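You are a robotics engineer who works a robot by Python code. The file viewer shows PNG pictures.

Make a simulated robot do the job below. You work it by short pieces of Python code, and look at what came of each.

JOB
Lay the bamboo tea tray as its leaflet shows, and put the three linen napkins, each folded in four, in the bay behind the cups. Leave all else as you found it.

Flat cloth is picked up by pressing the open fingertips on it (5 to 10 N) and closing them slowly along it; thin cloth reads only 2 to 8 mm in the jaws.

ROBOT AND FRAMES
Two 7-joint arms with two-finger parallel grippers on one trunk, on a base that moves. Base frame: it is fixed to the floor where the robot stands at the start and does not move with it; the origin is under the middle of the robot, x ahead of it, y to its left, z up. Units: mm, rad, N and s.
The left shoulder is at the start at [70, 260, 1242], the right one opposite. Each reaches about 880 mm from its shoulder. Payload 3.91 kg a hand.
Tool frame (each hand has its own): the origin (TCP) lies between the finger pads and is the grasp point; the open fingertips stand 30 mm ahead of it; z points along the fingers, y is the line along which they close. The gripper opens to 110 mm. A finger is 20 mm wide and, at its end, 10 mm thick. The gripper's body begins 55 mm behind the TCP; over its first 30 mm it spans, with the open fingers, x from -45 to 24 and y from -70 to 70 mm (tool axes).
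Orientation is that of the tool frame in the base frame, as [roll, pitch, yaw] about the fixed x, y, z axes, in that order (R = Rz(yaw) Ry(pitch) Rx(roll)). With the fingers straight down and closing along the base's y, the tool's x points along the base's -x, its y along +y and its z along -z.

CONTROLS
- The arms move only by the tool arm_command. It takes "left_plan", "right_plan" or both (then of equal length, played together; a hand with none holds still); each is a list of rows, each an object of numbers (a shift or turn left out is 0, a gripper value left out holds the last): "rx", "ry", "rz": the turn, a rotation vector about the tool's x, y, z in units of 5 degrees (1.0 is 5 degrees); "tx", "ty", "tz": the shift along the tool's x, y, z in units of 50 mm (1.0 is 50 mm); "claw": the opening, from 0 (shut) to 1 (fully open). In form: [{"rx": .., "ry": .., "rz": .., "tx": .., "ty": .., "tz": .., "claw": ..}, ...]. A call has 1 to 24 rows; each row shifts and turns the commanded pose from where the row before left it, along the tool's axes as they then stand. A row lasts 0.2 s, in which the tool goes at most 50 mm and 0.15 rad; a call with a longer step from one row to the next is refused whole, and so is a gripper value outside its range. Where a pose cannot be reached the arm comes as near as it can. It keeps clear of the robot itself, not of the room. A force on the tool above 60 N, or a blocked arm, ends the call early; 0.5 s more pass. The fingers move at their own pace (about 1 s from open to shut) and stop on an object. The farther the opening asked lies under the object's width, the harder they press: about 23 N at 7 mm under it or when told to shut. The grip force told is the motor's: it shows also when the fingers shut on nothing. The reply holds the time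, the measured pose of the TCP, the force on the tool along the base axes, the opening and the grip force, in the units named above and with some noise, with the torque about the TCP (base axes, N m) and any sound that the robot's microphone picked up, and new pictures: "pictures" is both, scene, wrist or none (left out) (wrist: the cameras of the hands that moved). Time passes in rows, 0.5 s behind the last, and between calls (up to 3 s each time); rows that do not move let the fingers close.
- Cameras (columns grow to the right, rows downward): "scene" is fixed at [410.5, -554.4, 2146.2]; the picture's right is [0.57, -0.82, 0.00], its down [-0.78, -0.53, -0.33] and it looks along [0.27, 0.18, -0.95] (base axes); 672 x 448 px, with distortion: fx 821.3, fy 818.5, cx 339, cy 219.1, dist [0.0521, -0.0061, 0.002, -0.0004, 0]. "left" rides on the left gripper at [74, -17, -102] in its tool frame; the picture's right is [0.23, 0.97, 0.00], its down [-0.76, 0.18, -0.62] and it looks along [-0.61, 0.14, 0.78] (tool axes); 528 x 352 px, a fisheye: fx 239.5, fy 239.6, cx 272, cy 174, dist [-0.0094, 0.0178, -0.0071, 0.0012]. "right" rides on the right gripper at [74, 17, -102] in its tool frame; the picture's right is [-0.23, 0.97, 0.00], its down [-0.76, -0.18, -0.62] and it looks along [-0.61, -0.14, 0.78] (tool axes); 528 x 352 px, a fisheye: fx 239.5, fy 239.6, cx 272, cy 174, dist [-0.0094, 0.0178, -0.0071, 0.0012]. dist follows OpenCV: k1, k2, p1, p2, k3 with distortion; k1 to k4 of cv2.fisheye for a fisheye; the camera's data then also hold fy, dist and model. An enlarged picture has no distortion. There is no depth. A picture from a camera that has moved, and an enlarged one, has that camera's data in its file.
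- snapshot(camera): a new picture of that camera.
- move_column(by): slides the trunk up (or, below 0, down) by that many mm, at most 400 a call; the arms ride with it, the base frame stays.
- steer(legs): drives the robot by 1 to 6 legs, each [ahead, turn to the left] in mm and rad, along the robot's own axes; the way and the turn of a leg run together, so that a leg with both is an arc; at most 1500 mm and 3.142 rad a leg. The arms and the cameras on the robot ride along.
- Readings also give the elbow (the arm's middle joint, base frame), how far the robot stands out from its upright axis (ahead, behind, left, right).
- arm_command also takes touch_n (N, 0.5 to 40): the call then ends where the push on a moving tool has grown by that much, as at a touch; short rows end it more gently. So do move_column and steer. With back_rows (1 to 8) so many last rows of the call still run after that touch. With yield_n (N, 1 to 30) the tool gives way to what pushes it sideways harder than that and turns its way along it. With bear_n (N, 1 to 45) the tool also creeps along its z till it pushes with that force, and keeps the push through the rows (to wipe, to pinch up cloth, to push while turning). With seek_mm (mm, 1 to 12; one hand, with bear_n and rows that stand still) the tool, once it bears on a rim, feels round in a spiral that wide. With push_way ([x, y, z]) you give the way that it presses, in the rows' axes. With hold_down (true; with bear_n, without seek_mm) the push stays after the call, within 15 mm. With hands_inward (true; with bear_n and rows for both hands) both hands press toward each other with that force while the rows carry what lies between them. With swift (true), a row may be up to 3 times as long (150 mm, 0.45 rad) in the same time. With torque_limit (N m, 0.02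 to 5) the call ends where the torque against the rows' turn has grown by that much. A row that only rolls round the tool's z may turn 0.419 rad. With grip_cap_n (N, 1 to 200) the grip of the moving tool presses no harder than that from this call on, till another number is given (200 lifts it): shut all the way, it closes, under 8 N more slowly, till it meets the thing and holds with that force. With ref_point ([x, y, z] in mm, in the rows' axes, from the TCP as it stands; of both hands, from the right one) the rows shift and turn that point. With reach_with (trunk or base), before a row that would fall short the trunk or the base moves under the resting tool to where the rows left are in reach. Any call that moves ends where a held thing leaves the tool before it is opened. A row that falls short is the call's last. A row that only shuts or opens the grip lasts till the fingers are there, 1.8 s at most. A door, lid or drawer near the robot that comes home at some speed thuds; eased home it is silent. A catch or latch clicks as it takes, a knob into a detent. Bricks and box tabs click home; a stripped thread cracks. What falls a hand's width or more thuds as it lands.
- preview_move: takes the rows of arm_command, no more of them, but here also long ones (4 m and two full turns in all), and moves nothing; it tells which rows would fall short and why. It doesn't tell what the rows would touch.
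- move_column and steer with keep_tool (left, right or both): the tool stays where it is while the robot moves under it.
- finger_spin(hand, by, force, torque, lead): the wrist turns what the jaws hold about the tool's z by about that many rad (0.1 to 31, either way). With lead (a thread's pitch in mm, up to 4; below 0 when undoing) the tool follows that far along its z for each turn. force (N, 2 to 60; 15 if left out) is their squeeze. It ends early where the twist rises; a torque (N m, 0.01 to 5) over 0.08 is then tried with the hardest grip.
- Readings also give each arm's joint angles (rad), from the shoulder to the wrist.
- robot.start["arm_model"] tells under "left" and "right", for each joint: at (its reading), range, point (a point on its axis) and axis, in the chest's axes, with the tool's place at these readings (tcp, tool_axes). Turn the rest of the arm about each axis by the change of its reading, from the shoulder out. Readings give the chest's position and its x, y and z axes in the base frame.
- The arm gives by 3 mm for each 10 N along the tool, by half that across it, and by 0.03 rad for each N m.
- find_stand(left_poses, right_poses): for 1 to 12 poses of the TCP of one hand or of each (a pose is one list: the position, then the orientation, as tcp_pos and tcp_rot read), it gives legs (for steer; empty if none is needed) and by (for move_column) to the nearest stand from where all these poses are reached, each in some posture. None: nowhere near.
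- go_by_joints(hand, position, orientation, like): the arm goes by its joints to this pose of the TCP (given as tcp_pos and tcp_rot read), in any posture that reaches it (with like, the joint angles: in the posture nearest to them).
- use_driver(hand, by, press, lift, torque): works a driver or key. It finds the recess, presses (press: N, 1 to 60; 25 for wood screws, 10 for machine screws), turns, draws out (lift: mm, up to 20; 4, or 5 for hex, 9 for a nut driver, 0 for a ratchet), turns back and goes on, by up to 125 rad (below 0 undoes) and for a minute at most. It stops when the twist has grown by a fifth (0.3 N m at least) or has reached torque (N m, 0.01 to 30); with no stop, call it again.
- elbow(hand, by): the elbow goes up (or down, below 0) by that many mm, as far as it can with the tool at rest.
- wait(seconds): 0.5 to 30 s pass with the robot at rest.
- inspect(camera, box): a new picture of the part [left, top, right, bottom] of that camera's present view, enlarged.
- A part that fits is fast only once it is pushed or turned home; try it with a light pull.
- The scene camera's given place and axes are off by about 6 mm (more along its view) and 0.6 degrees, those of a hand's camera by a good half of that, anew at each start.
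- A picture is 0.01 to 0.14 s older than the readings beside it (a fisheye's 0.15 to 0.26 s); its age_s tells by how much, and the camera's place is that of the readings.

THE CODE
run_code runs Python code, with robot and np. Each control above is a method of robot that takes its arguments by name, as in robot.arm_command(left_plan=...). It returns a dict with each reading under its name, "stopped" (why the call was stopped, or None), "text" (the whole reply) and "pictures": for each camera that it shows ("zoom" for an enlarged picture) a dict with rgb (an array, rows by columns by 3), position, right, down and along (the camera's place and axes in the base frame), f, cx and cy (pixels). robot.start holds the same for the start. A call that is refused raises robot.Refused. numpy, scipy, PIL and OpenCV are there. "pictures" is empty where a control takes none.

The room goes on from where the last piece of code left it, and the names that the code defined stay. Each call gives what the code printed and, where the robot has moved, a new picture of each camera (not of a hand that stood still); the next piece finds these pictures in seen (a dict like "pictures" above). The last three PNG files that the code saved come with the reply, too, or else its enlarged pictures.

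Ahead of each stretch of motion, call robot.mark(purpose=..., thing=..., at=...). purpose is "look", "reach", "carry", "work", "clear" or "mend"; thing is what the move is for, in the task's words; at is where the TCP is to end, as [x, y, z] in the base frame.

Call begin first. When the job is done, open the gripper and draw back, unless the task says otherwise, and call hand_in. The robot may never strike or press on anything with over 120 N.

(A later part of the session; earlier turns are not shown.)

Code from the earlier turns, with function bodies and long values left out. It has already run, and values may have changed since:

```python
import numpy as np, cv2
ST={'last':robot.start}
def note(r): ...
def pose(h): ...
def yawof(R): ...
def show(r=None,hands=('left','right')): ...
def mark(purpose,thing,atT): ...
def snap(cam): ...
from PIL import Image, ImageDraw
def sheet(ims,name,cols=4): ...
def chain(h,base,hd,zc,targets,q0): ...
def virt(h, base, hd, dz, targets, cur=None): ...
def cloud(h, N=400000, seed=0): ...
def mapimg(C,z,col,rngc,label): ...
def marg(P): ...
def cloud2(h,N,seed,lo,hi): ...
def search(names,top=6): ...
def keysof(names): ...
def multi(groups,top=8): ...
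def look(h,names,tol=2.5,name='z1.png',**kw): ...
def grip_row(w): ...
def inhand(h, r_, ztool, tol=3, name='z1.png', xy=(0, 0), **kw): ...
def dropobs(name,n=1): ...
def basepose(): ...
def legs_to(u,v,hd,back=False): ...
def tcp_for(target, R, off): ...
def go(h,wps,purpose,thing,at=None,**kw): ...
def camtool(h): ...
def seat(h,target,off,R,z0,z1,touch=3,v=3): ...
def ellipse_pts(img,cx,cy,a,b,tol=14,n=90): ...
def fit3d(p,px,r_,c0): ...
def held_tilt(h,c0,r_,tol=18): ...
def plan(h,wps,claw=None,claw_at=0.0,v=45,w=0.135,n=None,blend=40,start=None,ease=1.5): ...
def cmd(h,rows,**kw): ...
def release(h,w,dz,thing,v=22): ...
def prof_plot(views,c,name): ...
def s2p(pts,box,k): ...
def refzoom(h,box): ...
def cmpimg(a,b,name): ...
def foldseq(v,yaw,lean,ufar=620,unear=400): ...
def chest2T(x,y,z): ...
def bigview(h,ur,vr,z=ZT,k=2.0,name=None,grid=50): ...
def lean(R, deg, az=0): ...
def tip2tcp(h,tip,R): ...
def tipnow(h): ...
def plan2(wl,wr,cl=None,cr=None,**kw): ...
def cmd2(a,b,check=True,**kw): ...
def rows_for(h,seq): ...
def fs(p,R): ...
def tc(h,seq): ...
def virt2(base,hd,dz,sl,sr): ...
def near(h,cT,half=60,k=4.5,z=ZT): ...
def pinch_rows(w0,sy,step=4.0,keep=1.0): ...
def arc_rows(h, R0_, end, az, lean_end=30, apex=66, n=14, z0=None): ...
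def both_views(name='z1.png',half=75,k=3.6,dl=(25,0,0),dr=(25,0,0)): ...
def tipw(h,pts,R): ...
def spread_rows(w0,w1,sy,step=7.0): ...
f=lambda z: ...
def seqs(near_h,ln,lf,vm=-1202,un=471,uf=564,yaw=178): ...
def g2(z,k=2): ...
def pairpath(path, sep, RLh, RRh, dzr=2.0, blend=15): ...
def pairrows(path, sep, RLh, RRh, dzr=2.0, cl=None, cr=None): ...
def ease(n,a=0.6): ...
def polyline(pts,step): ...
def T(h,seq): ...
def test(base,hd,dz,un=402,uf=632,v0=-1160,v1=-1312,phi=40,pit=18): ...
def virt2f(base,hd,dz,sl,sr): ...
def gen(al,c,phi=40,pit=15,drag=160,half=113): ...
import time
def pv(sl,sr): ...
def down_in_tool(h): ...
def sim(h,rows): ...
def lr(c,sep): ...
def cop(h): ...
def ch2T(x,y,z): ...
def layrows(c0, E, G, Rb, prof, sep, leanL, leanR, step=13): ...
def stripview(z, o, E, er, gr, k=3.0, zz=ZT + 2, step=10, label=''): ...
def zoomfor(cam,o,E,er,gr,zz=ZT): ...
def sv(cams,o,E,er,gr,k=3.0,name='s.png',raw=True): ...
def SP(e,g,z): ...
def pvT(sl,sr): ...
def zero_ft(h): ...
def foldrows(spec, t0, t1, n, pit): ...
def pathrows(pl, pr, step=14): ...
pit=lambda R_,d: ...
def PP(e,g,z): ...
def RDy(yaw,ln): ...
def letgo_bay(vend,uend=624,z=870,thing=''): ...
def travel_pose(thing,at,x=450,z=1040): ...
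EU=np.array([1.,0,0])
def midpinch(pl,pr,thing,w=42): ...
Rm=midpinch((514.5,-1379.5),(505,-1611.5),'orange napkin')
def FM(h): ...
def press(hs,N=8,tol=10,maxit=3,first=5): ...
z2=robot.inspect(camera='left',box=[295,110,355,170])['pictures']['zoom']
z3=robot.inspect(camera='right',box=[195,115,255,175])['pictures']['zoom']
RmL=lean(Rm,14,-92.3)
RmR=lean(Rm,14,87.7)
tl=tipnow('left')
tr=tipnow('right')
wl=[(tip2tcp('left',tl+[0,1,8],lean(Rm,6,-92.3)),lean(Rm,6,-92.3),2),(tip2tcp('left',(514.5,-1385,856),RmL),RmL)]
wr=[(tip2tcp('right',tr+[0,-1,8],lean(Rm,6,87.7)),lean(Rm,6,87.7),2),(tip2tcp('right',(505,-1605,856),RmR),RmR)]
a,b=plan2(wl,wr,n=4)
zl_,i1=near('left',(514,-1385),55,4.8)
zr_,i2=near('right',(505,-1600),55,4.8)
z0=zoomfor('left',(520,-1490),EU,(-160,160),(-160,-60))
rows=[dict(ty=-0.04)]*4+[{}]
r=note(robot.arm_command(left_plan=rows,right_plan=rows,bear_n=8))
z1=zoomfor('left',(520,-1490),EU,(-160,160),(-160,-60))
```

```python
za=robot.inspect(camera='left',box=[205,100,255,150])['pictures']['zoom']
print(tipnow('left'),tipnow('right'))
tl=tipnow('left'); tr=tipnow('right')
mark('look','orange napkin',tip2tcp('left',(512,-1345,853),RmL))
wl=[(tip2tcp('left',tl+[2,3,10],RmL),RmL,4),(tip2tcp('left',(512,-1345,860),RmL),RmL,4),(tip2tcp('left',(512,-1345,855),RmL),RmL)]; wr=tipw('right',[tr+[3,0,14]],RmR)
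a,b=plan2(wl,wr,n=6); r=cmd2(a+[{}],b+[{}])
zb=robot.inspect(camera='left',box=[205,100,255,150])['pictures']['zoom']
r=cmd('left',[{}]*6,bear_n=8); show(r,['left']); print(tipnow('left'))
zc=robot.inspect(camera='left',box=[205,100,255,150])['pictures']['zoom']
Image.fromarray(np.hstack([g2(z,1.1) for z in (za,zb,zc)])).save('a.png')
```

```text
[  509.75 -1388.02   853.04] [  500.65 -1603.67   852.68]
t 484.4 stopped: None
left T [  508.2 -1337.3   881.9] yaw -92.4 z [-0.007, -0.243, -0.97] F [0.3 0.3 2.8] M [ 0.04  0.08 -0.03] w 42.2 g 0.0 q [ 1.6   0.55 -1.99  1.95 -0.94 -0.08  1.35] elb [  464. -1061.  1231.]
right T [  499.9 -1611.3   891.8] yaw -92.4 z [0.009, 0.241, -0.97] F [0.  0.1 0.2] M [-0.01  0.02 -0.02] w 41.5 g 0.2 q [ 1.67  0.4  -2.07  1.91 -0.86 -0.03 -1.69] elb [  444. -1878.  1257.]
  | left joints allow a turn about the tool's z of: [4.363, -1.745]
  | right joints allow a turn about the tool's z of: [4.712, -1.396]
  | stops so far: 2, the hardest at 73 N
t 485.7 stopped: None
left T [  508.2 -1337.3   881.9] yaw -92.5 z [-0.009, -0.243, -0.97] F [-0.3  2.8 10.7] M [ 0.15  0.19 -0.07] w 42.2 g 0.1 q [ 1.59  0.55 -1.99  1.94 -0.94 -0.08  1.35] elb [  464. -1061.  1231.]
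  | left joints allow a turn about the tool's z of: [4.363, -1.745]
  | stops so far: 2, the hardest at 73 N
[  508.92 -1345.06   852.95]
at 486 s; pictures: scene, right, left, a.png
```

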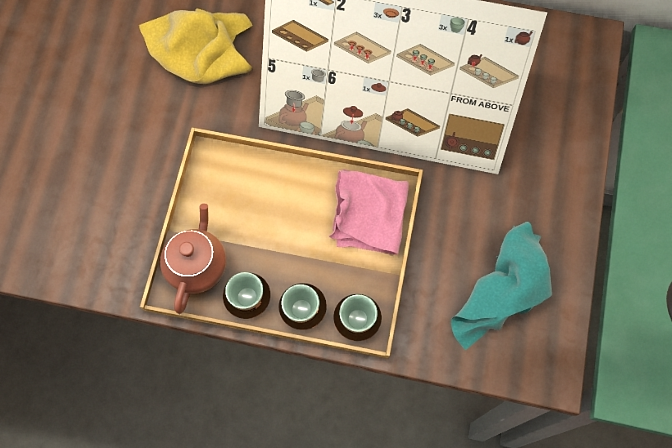

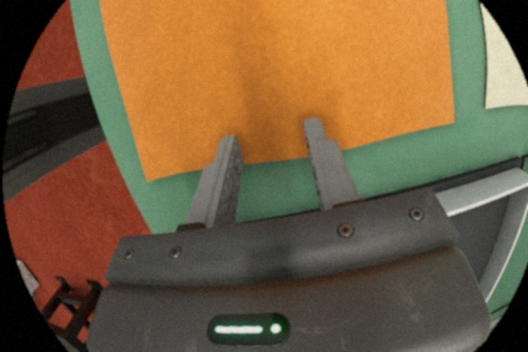

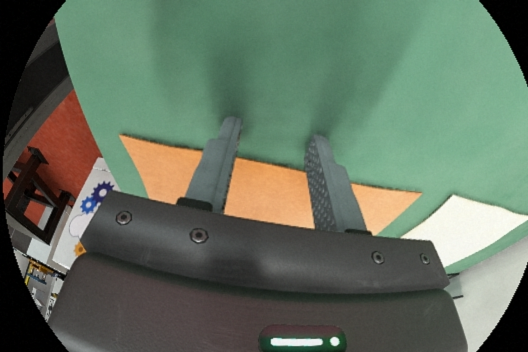

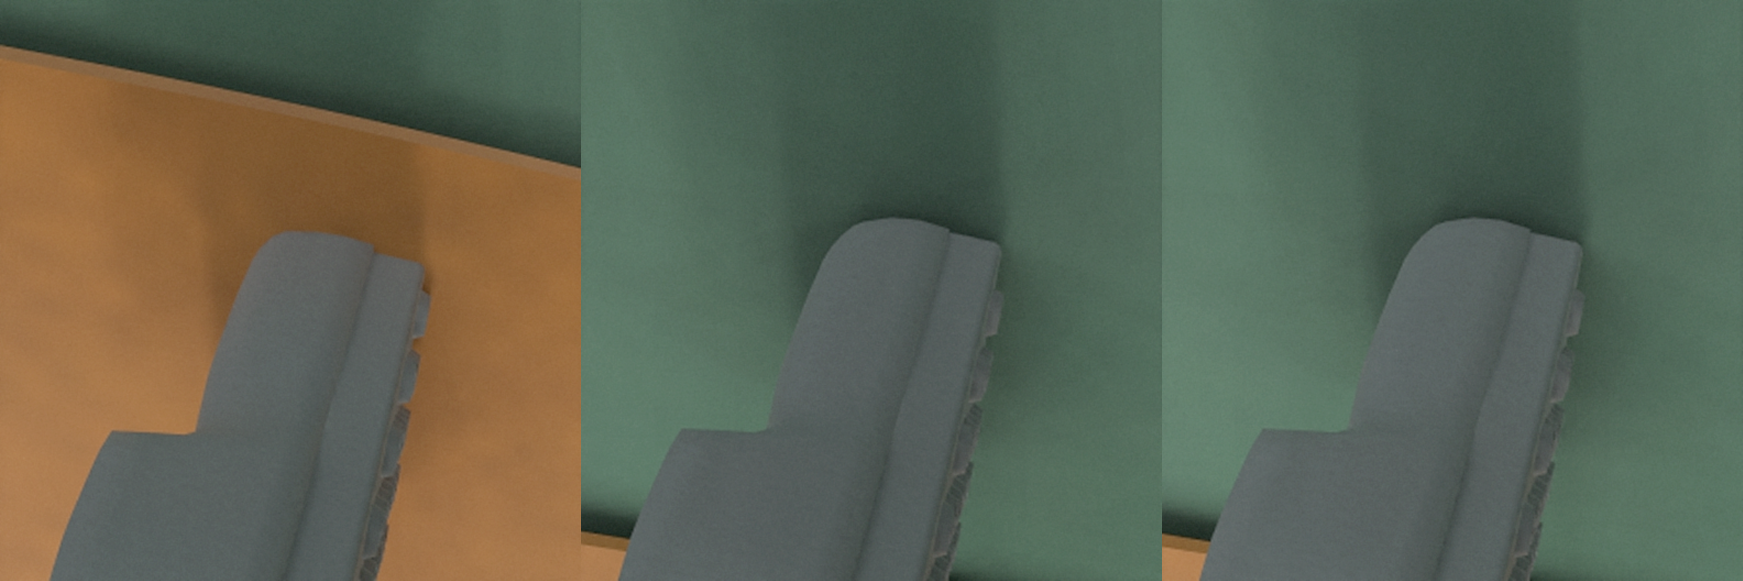

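```python
tl=tipnow('left')
wl=[(tip2tcp('left',tl+[2,-3,14],RmL),RmL,5),(tip2tcp('left',(514.5,-1394,864),Rm),Rm,5),(tip2tcp('left',(514.5,-1394,856),Rm),Rm)]
r=go('left',wl,'mend','orange napkin',v=14)
r=cmd('left',[{}]*7,bear_n=6); show(r,['left']); print(tipnow('left'),cop('left'))
za=robot.inspect(camera='left',box=[205,100,255,150])['pictures']['zoom']; zb=robot.inspect(camera='left',box=[295,115,345,165])['pictures']['zoom']
Image.fromarray(np.hstack([g2(z,1.1) for z in (za,zb)])).save('a.png')
```

```text
rows 7
t 487.5 stopped: None
left T [  514.1 -1393.8   882.7] yaw -92.2 z [-0.004, -0.002, -1.0] F [-0.  -0.1 -0.2] M [-0.   -0.01 -0.01] w 42.2 g 0.0 q [ 1.63  0.22 -2.    1.79 -1.15 -0.03  1.56] elb [  496. -1181.  1245.]
  | left joints allow a turn about the tool's z of: [4.712, -1.396]
  | stops so far: 2, the hardest at 73 N
t 489.1 stopped: None
left T [  514.3 -1394.2   880.3] yaw -92.2 z [0.002, -0.002, -1.0] F [-0.9  0.8  5.6] M [ 0.05 -0.09  0.01] w 42.0 g 0.1 q [ 1.62  0.22 -2.    1.79 -1.15 -0.04  1.56] elb [  496. -1181.  1243.]
  | left joints allow a turn about the tool's z of: [4.712, -1.396]
  | stops so far: 2, the hardest at 73 N
[  515.33 -1394.73   850.45] (23.1, 6.0)
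at 489 s; pictures: scene, left, a.png
```

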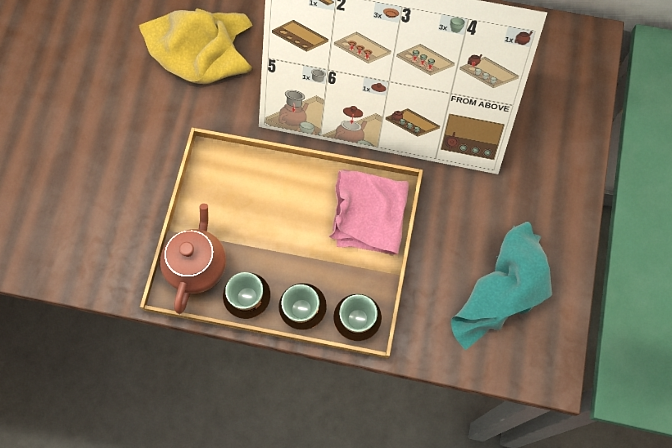

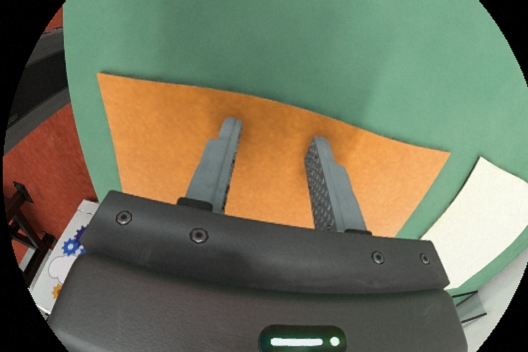

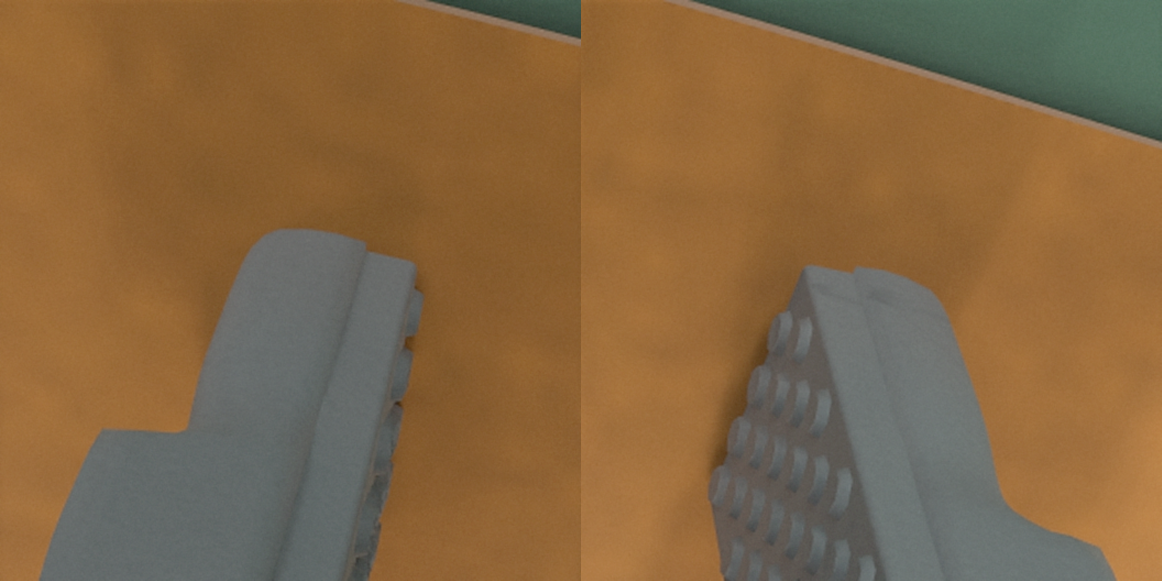

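```python
za=robot.inspect(camera='left',box=[190,85,350,165])['pictures']['zoom']
t0=time.time(); r=note(robot.wait(seconds=1.0)); print(time.time()-t0); show(r,['left'])
zb=robot.inspect(camera='left',box=[190,85,350,165])['pictures']['zoom']
Image.fromarray(np.hstack([g2(z,1.5) for z in (za,zb)])).save('a.png')
print(r['text'][-500:])
```

```text
0.3443107604980469
t 490.1 stopped: None
left T [  514.3 -1394.2   880.3] yaw -92.2 z [0.002, -0.002, -1.0] F [-0.8  0.7  5.3] M [ 0.04 -0.09  0.01] w 42.0 g 0.0 q [ 1.62  0.22 -2.    1.79 -1.15 -0.04  1.56] elb [  496. -1181.  1243.]
  | stops so far: 2, the hardest at 73 N
0.13, 0.12]
right_moment: [-0.01, -0.01, -0.01]
right_grip_width: 41.5
right_grip_force: 0.2
right_joint angles: [1.672, 0.4, -2.072, 1.906, -0.86, -0.028, -1.691]
right_elbow: [1153.0, -1547.0, 1257.0]
trunk travel left (down, up): [-746.0, 194.0]
robot x, y, heading: [615.8, -1341.0, 0.356]
stands out: [530.0, 280.0, 380.0, 460.0]
chest position: [617.0, -1339.3, 1235.6]
chest axes: [[0.9367, 0.3502, 0.0004], [-0.3502, 0.9367, 0.0], [-0.0003, -0.0002, 1.0]]
stops so far: 2, the hardest at 73 N
at 490 s; pictures: scene, a.png
```

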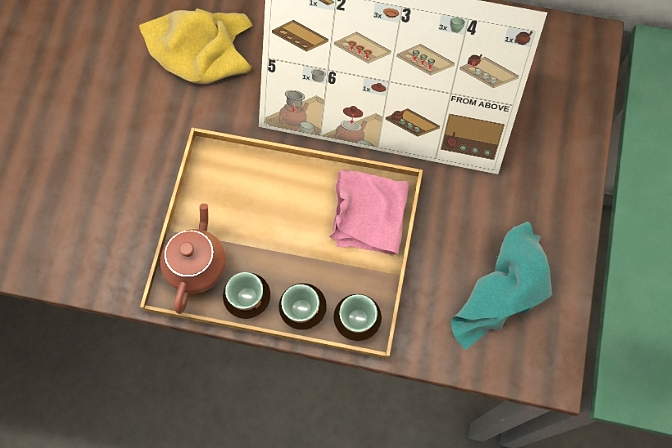

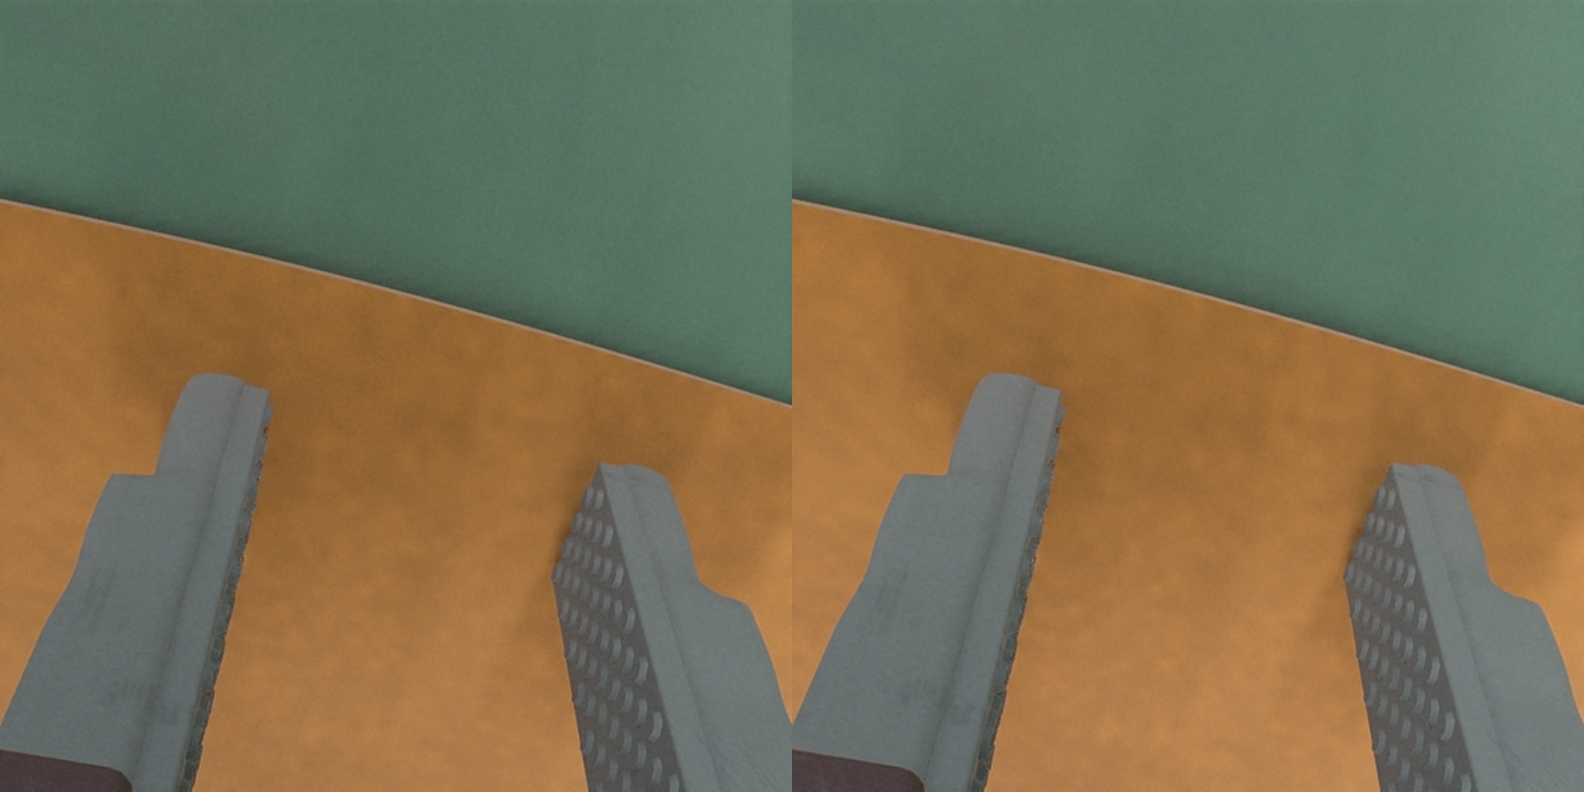

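```python
import inspect, time
for c in ['scene','left','right']:
    p=snap(c); Image.fromarray(p['rgb']).resize((p['rgb'].shape[1]*2,p['rgb'].shape[0]*2),Image.LANCZOS).save(f'/tmp/s_{c}.png')
print(tipnow('left'),tipnow('right'))
print(robot.start['text'][:3000])
```

```text
[  515.33 -1394.73   850.45] [  500.06 -1603.12   863.39]
time: 0.0
left_tcp_pos: [315.2, 34.5, 988.4]
left_tcp_rot: [-3.14, 0.002, -3.14]
left_force: [0.0, 0.0, 0.0]
left_moment: [0.0, 0.0, 0.0]
left_grip_width: 110.0
left_grip_force: 0.0
left_joint angles: [1.944, -0.058, -1.918, 2.318, -1.052, 0.037, -2.391]
left_elbow: [424.0, 209.0, 1370.0]
right_tcp_pos: [429.3, -441.1, 1012.5]
right_tcp_rot: [-3.138, -0.002, 3.138]
right_force: [0.0, 0.0, 0.0]
right_moment: [0.0, 0.0, 0.0]
right_grip_width: 110.0
right_grip_force: 0.1
right_joint angles: [-0.714, 2.293, 0.316, 2.068, -0.871, 0.227, 2.531]
right_elbow: [261.0, -538.0, 1417.0]
trunk travel left (down, up): [-752.0, 188.0]
robot x, y, heading: [-1.1, -1.1, 0.004]
stands out: [510.0, 280.0, 320.0, 620.0]
chest position: [0.2, -0.3, 1241.9]
chest axes: [[1.0, 0.0, -0.0002], [0.0, 1.0, 0.0002], [0.0002, -0.0002, 1.0]]
at 490 s; pictures: s_scene.png, s_left.png, s_right.png
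```

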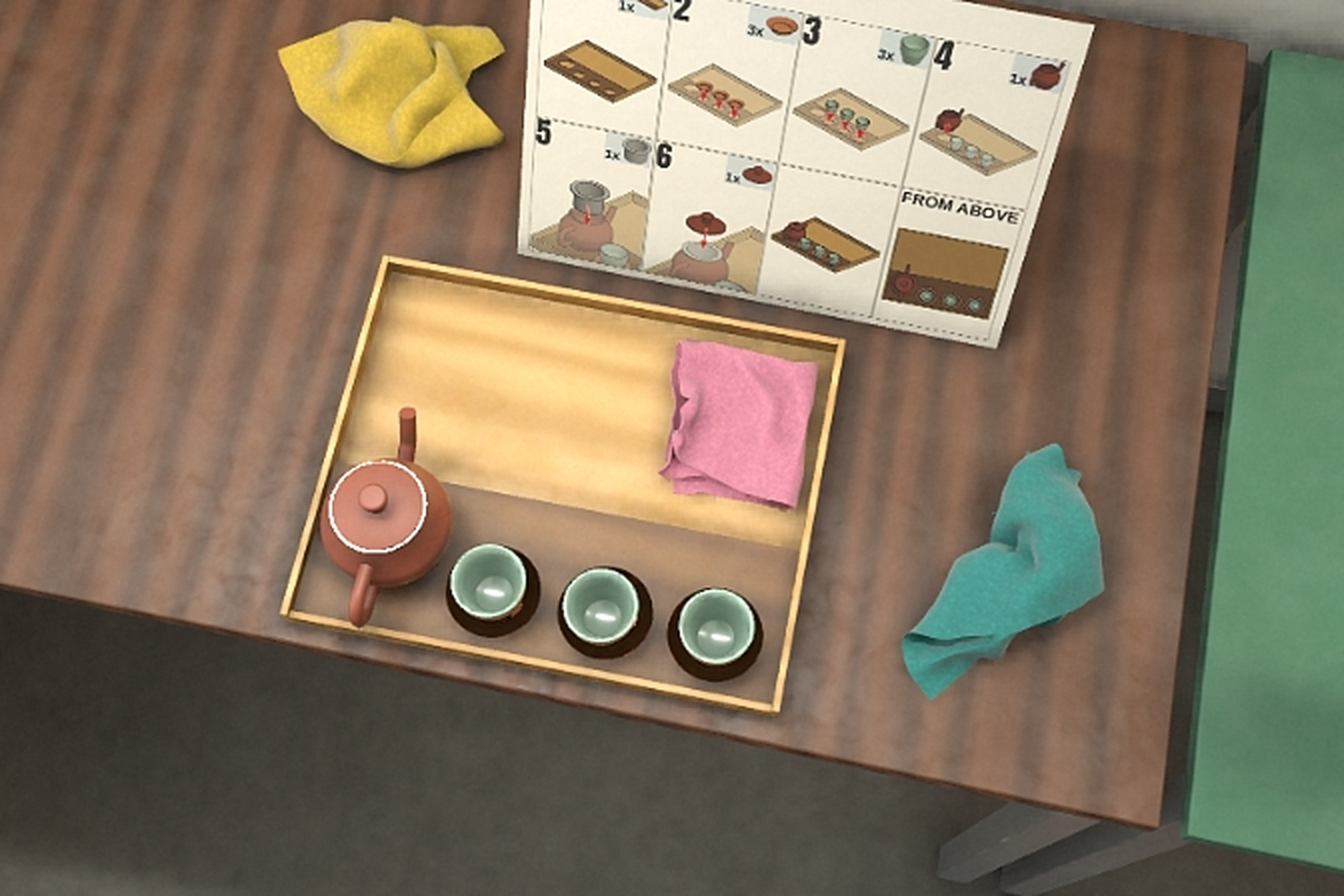

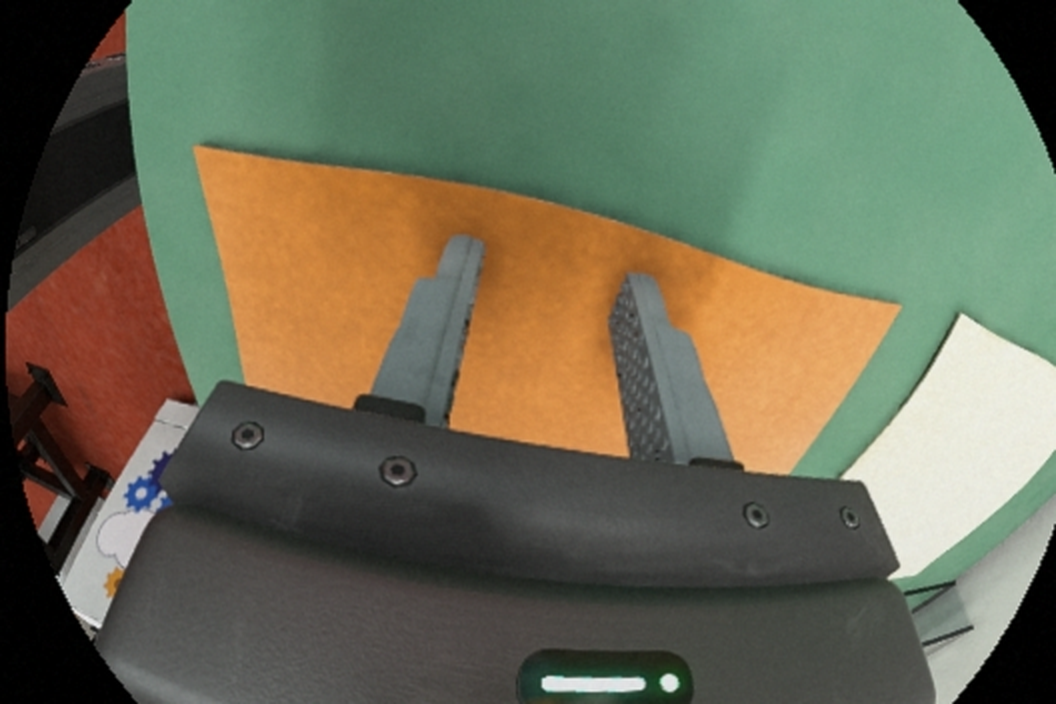

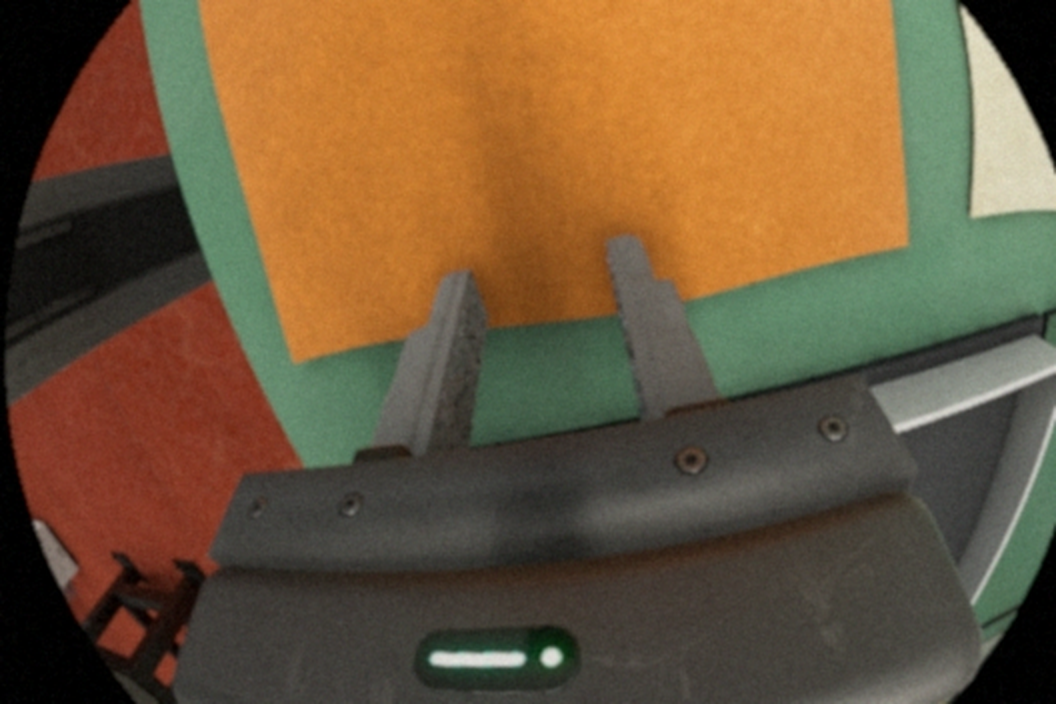

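```python
for c in robot.start['pictures']:
    p=robot.start['pictures'][c]; Image.fromarray(p['rgb']).resize((p['rgb'].shape[1]*2,p['rgb'].shape[0]*2),Image.LANCZOS).save(f'/tmp/st_{c}.png')
import os
print(sorted(os.listdir('/tmp'),key=lambda f:os.path.getmtime('/tmp/'+f))[:200]); print(os.getcwd(), os.listdir('.')[:200])
```

```text
['s_scene.png', 's_left.png', 's_right.png', 'st_scene.png', 'st_right.png', 'st_left.png']
/workdir/runs/start0 ['now.json', '.link', 't.png', '.new', 'a.png', 'raw.png', '.mark', 'c.png', 's.png', 'z0.png', '.shown', 'z3.png', 'z1.png', 'lib.py', 'printed.txt', 'pics', 'z2.png', 'b.png']
at 490 s; pictures: st_scene.png, st_right.png, st_left.png
```

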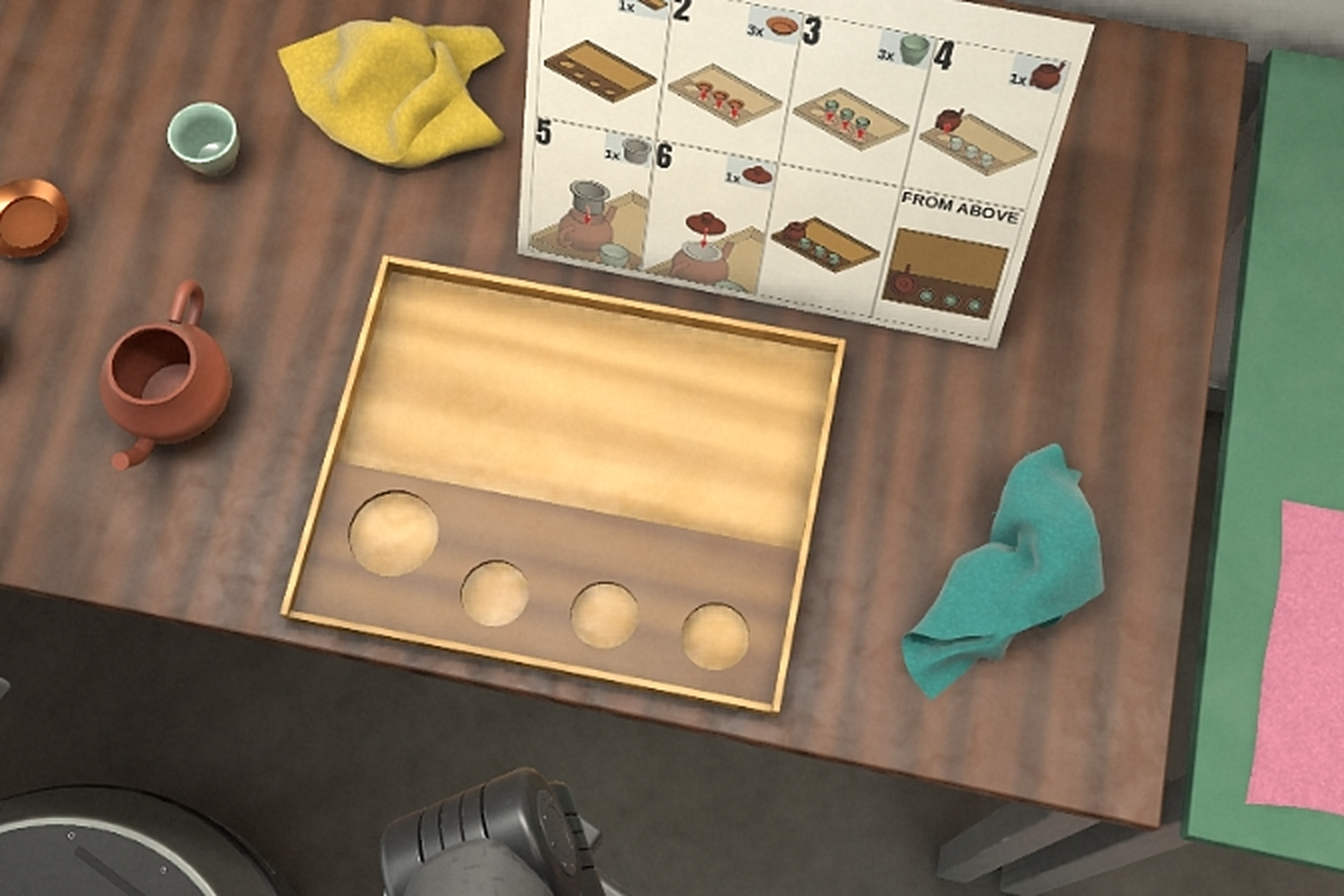

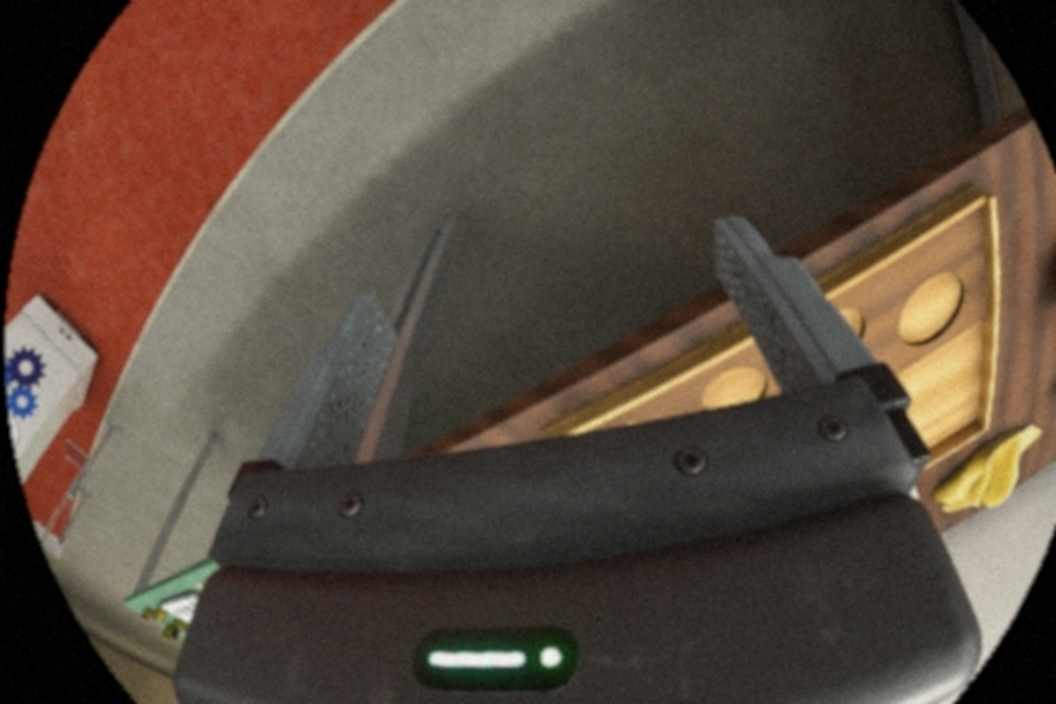

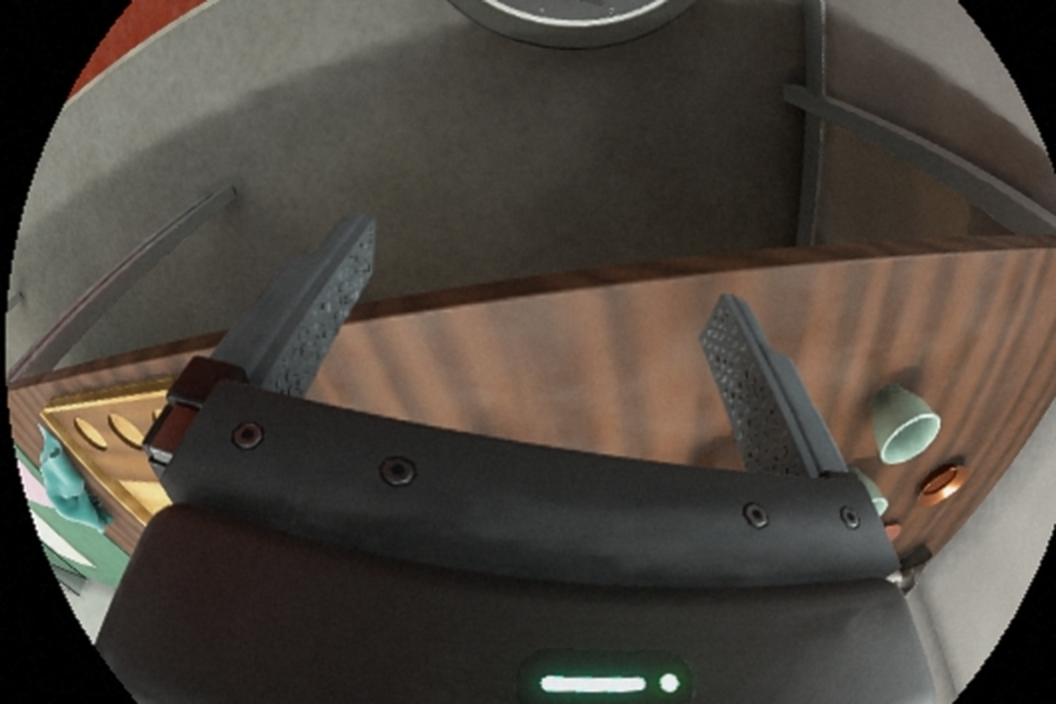

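```python
mark('work','orange napkin',(515,-1395,880))
rows=[dict(claw=float(w/110)) for w in np.linspace(40,18,12)]+[{},{}]
t0=time.time(); r=note(robot.arm_command(left_plan=rows,bear_n=7)); print('wall',time.time()-t0); show(r,['left']); print(tipnow('left'))
z=robot.inspect(camera='left',box=[170,60,370,200])['pictures']['zoom']; Image.fromarray(z['rgb']).save('a.png')
```

```text
wall 1.1233716011047363
t 493.7 stopped: None
left T [  513.5 -1394.8   880.3] yaw -92.2 z [0.002, -0.0, -1.0] F [-0.7  0.4  6.9] M [-0.    0.02  0.  ] w 17.0 g 0.1 q [ 1.62  0.22 -2.    1.79 -1.15 -0.04  1.56] elb [  496. -1181.  1243.]
  | left joints allow a turn about the tool's z of: [4.712, -1.396]
  | stops so far: 2, the hardest at 73 N
[  514.56 -1395.2    850.45]
at 494 s; pictures: scene, left, a.png
```

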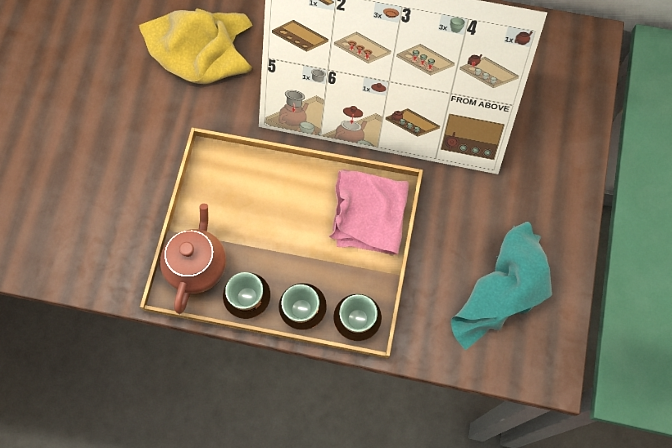

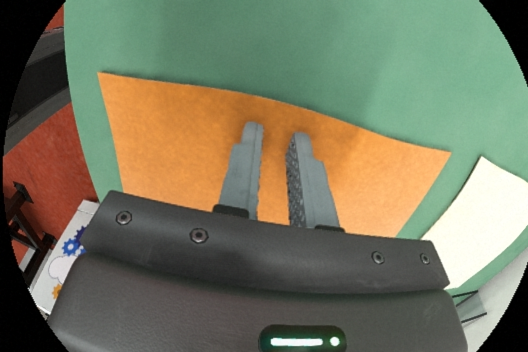

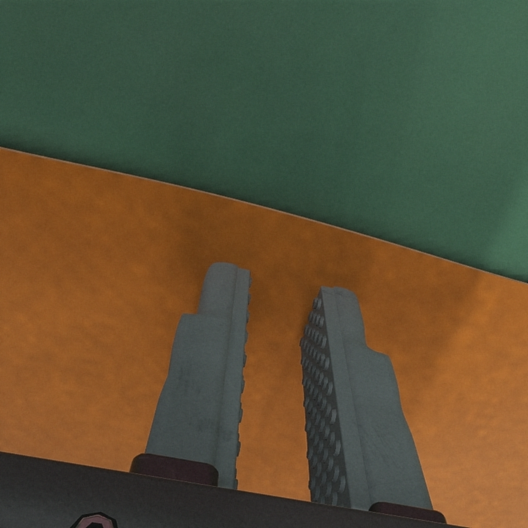

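```python
print(Rm.round(3),pose('left')[1].round(3))
wl=[(tip2tcp('left',(514.5,-1393,880),Rm),Rm,20),(tip2tcp('left',(514.5,-1379.5,1060),Rm),Rm)]
wr=[(tip2tcp('right',(503,-1606,890),RmR),RmR,20),(tip2tcp('right',(505,-1611.5,1060),Rm),Rm)]
a,b=plan2(wl,wr,cl=44,cr=44,v=45,claw_at=0.3)
print(len(a), robot.preview_move(left_plan=a,right_plan=b)['text'][:400])
```

```text
[[-0.36  0.93  0.  ]
 [ 0.93  0.36  0.  ]
 [ 0.    0.   -1.  ]] [[-0.36  0.93  0.  ]
 [ 0.93  0.36  0.  ]
 [ 0.    0.   -1.  ]]
7 every row is in reach
at 494 s; pictures: scene
```

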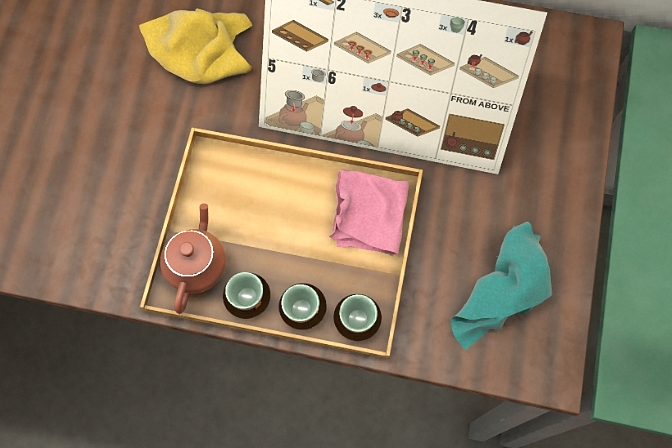

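```python
mark('mend','orange napkin',wl[-1][0])
t0=time.time(); r=cmd2(a,b,check=False); print('wall',time.time()-t0)
t0=time.time(); r=robot.wait(seconds=1); print('wall',time.time()-t0)
```

```text
t 495.6 stopped: None
left T [  514.4 -1377.9  1087.1] yaw -92.2 z [0.0, -0.003, -1.0] F [ 0.1 -0.  -0.3] M [0. 0. 0.] w 44.2 g 0.1 q [ 2.1   0.3  -1.93  1.94 -1.2   0.4   1.64] elb [  447. -1152.  1413.]
right T [  506.4 -1612.1  1089.1] yaw -92.5 z [-0.004, 0.0, -1.0] F [0.2 0.4 0.3] M [-0.06  0.03 -0.02] w 44.5 g 0.1 q [ 2.11  0.27 -1.94  1.91 -1.19  0.42 -1.52] elb [  413. -1828.  1416.]
  | left joints allow a turn about the tool's z of: [4.712, -1.396]
  | right joints allow a turn about the tool's z of: [4.538, -1.571]
  | stops so far: 2, the hardest at 73 N
wall 0.7188007831573486
wall 0.2458040714263916
at 497 s; pictures: scene, right, left
```

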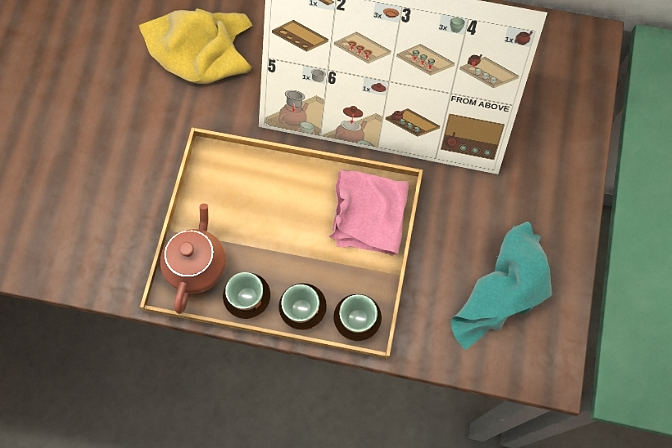

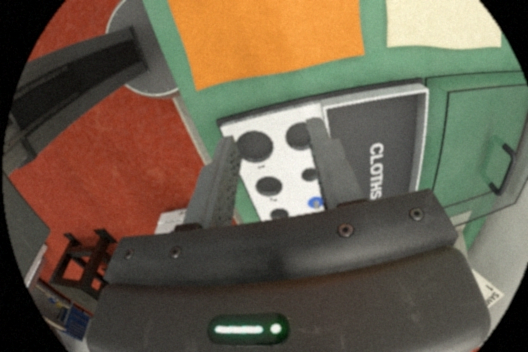

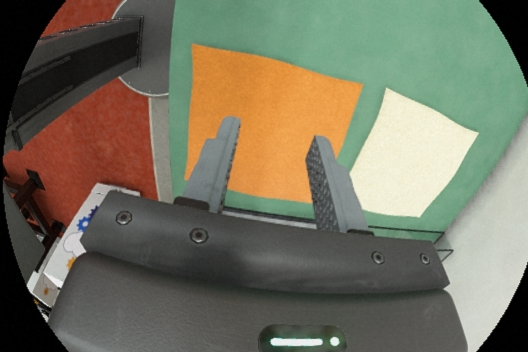

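```python
pl=(514.5,-1379.5); pr=(505,-1611.5)
wl=[(tip2tcp('left',(pl[0],pl[1],890),Rm),Rm,25),(tip2tcp('left',(pl[0],pl[1],858),Rm),Rm)]; wr=[(tip2tcp('right',(pr[0],pr[1],890),Rm),Rm,25),(tip2tcp('right',(pr[0],pr[1],858),Rm),Rm)]
a,b=plan2(wl,wr,v=32)
mark('reach','orange napkin',wl[-1][0])
t0=time.time(); r=cmd2(a,b); print(len(a),'wall',time.time()-t0)
t0=time.time(); zero_ft('left'); zero_ft('right'); print('wall',time.time()-t0); print(tipnow('left'),tipnow('right'))
t0=time.time(); r=robot.wait(seconds=0.5); print('wall',time.time()-t0)
```

```text
t 498.6 stopped: None
left T [  513.  -1379.7   887.7] yaw -92.2 z [-0.002, 0.0, -1.0] F [-0.1  0.  -0.3] M [-0.03 -0.01  0.  ] w 44.2 g 0.1 q [ 1.7   0.23 -2.1   1.84 -1.05 -0.    1.59] elb [  493. -1177.  1270.]
right T [  504.  -1612.4   885.9] yaw -92.4 z [-0.004, -0.002, -1.0] F [ 0.1 -0.  -0.1] M [ 0.01  0.02 -0.02] w 44.5 g 0.1 q [ 1.71  0.21 -2.13  1.82 -1.03  0.01 -1.57] elb [  462. -1809.  1273.]
  | left joints allow a turn about the tool's z of: [4.712, -1.396]
  | right joints allow a turn about the tool's z of: [4.538, -1.571]
  | stops so far: 2, the hardest at 73 N
8 wall 0.7114815711975098
wall 3.62396240234375e-05
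[  513.99 -1380.18   857.85] [  503.97 -1611.62   856.9 ]
wall 0.14629626274108887
at 499 s; pictures: scene, right, left
```

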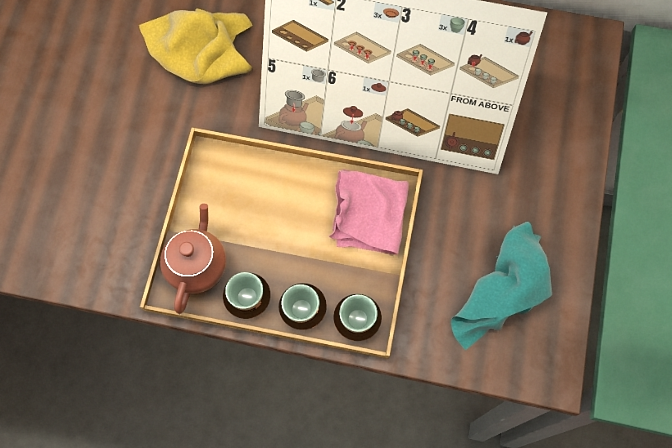

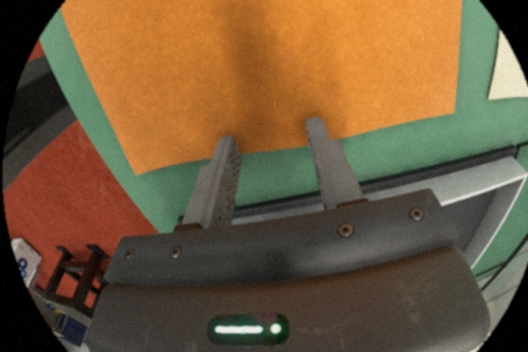

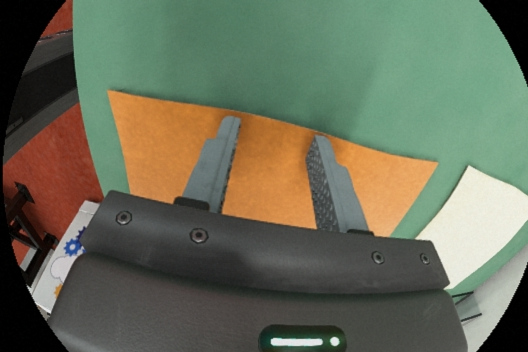

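```python
mark('work','orange napkin',wl[-1][0])
t0=time.time(); r=note(robot.arm_command(left_plan=[{}]*5,right_plan=[{}]*5,bear_n=7)); print('wall',time.time()-t0); show(r); print(tipnow('left'),tipnow('right'),cop('left'),cop('right'))
t0=time.time(); r=robot.wait(seconds=0.5); print('wall',time.time()-t0)
```

```text
wall 0.41025328636169434
t 500.3 stopped: None
left T [  513.1 -1379.5   880.3] yaw -92.2 z [0.002, -0.002, -1.0] F [0.6 0.8 7.4] M [-0.   -0.03  0.01] w 44.0 g 0.0 q [ 1.69  0.23 -2.11  1.83 -1.04 -0.01  1.58] elb [  494. -1177.  1264.]
right T [  504.5 -1612.4   879.4] yaw -92.5 z [0.0, -0.002, -1.0] F [ 0.4 -0.9  7.5] M [-0.05  0.09  0.  ] w 44.4 g 0.0 q [ 1.7   0.21 -2.13  1.81 -1.03  0.   -1.58] elb [  463. -1808.  1267.]
  | left joints allow a turn about the tool's z of: [4.712, -1.396]
  | right joints allow a turn about the tool's z of: [4.712, -1.571]
  | stops so far: 2, the hardest at 73 N
[  514.16 -1380.06   850.45] [  504.63 -1611.64   850.4 ] (0.1, 7.7) (-9.9, 7.6)
wall 0.2574913501739502
at 501 s; pictures: scene, right, left
```

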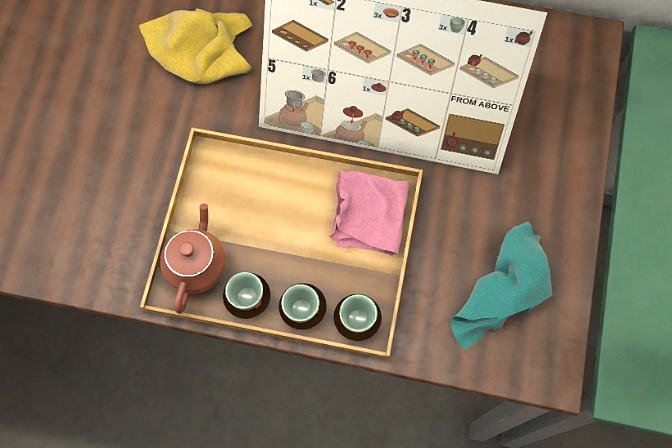

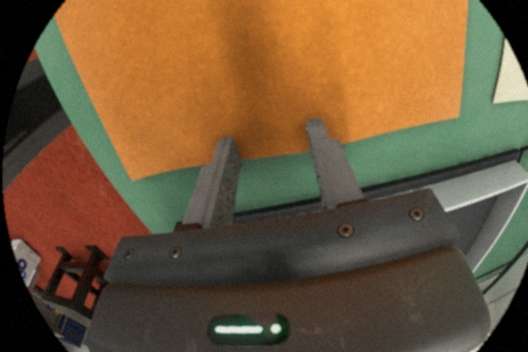

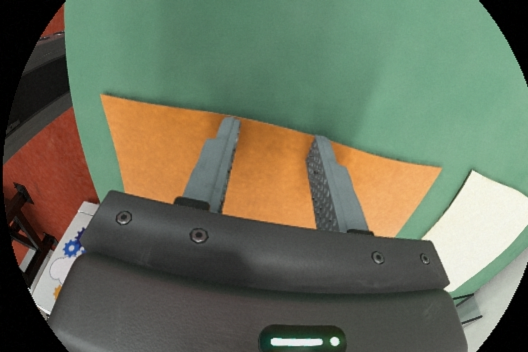

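```python
rows=pinch_rows(44,0,step=3.5); print([round(x.get('claw',-1)*110,1) for x in rows])
t0=time.time(); r=note(robot.arm_command(left_plan=rows,bear_n=7)); print('wall',time.time()-t0); show(r); print(tipnow('left'))
t0=time.time(); r=robot.wait(seconds=0.5); print('wall',time.time()-t0)
z=robot.inspect(camera='left',box=[170,60,370,200])['pictures']['zoom']; Image.fromarray(z['rgb']).save('a.png')
```

```text
[40.5, 37.0, 33.5, 30.0, 26.5, 23.0, 19.5, 16.0, 12.5, 5.0, 0.0, -110, -110]
wall 1.1460108757019043
t 503.7 stopped: stopped in row 12 (left hand): the force on the tool passed its limit at 72 N (the readings are from after the stop); the commanded pose is now the measured one
left T [  511.7 -1379.    880.3] yaw -92.1 z [-0.0, 0.0, -1.0] F [-0.8 -0.3  0.7] M [-0.01  0.01 -0.01] w 0.0 g 0.0 q [ 1.69  0.23 -2.11  1.84 -1.05 -0.02  1.58] elb [  495. -1176.  1264.]
right T [  504.9 -1612.4   879.4] yaw -92.5 z [-0.002, -0.002, -1.0] F [-1.2 -0.8  2.4] M [-0.03  0.03 -0.01] w 44.2 g 0.1 q [ 1.7   0.21 -2.13  1.81 -1.03  0.   -1.58] elb [  463. -1808.  1267.]
  | left joints allow a turn about the tool's z of: [4.712, -1.396]
  | stops so far: 3, the hardest at 73 N
  | stopped in row 12 (left hand): the force on the tool passed its limit at 72 N (the readings are from after the stop); the commanded pose is now the measured one
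[  512.69 -1379.49   850.45]
wall 0.15838623046875
at 504 s; hardest force stop 72 N; pictures: scene, left, a.png
```

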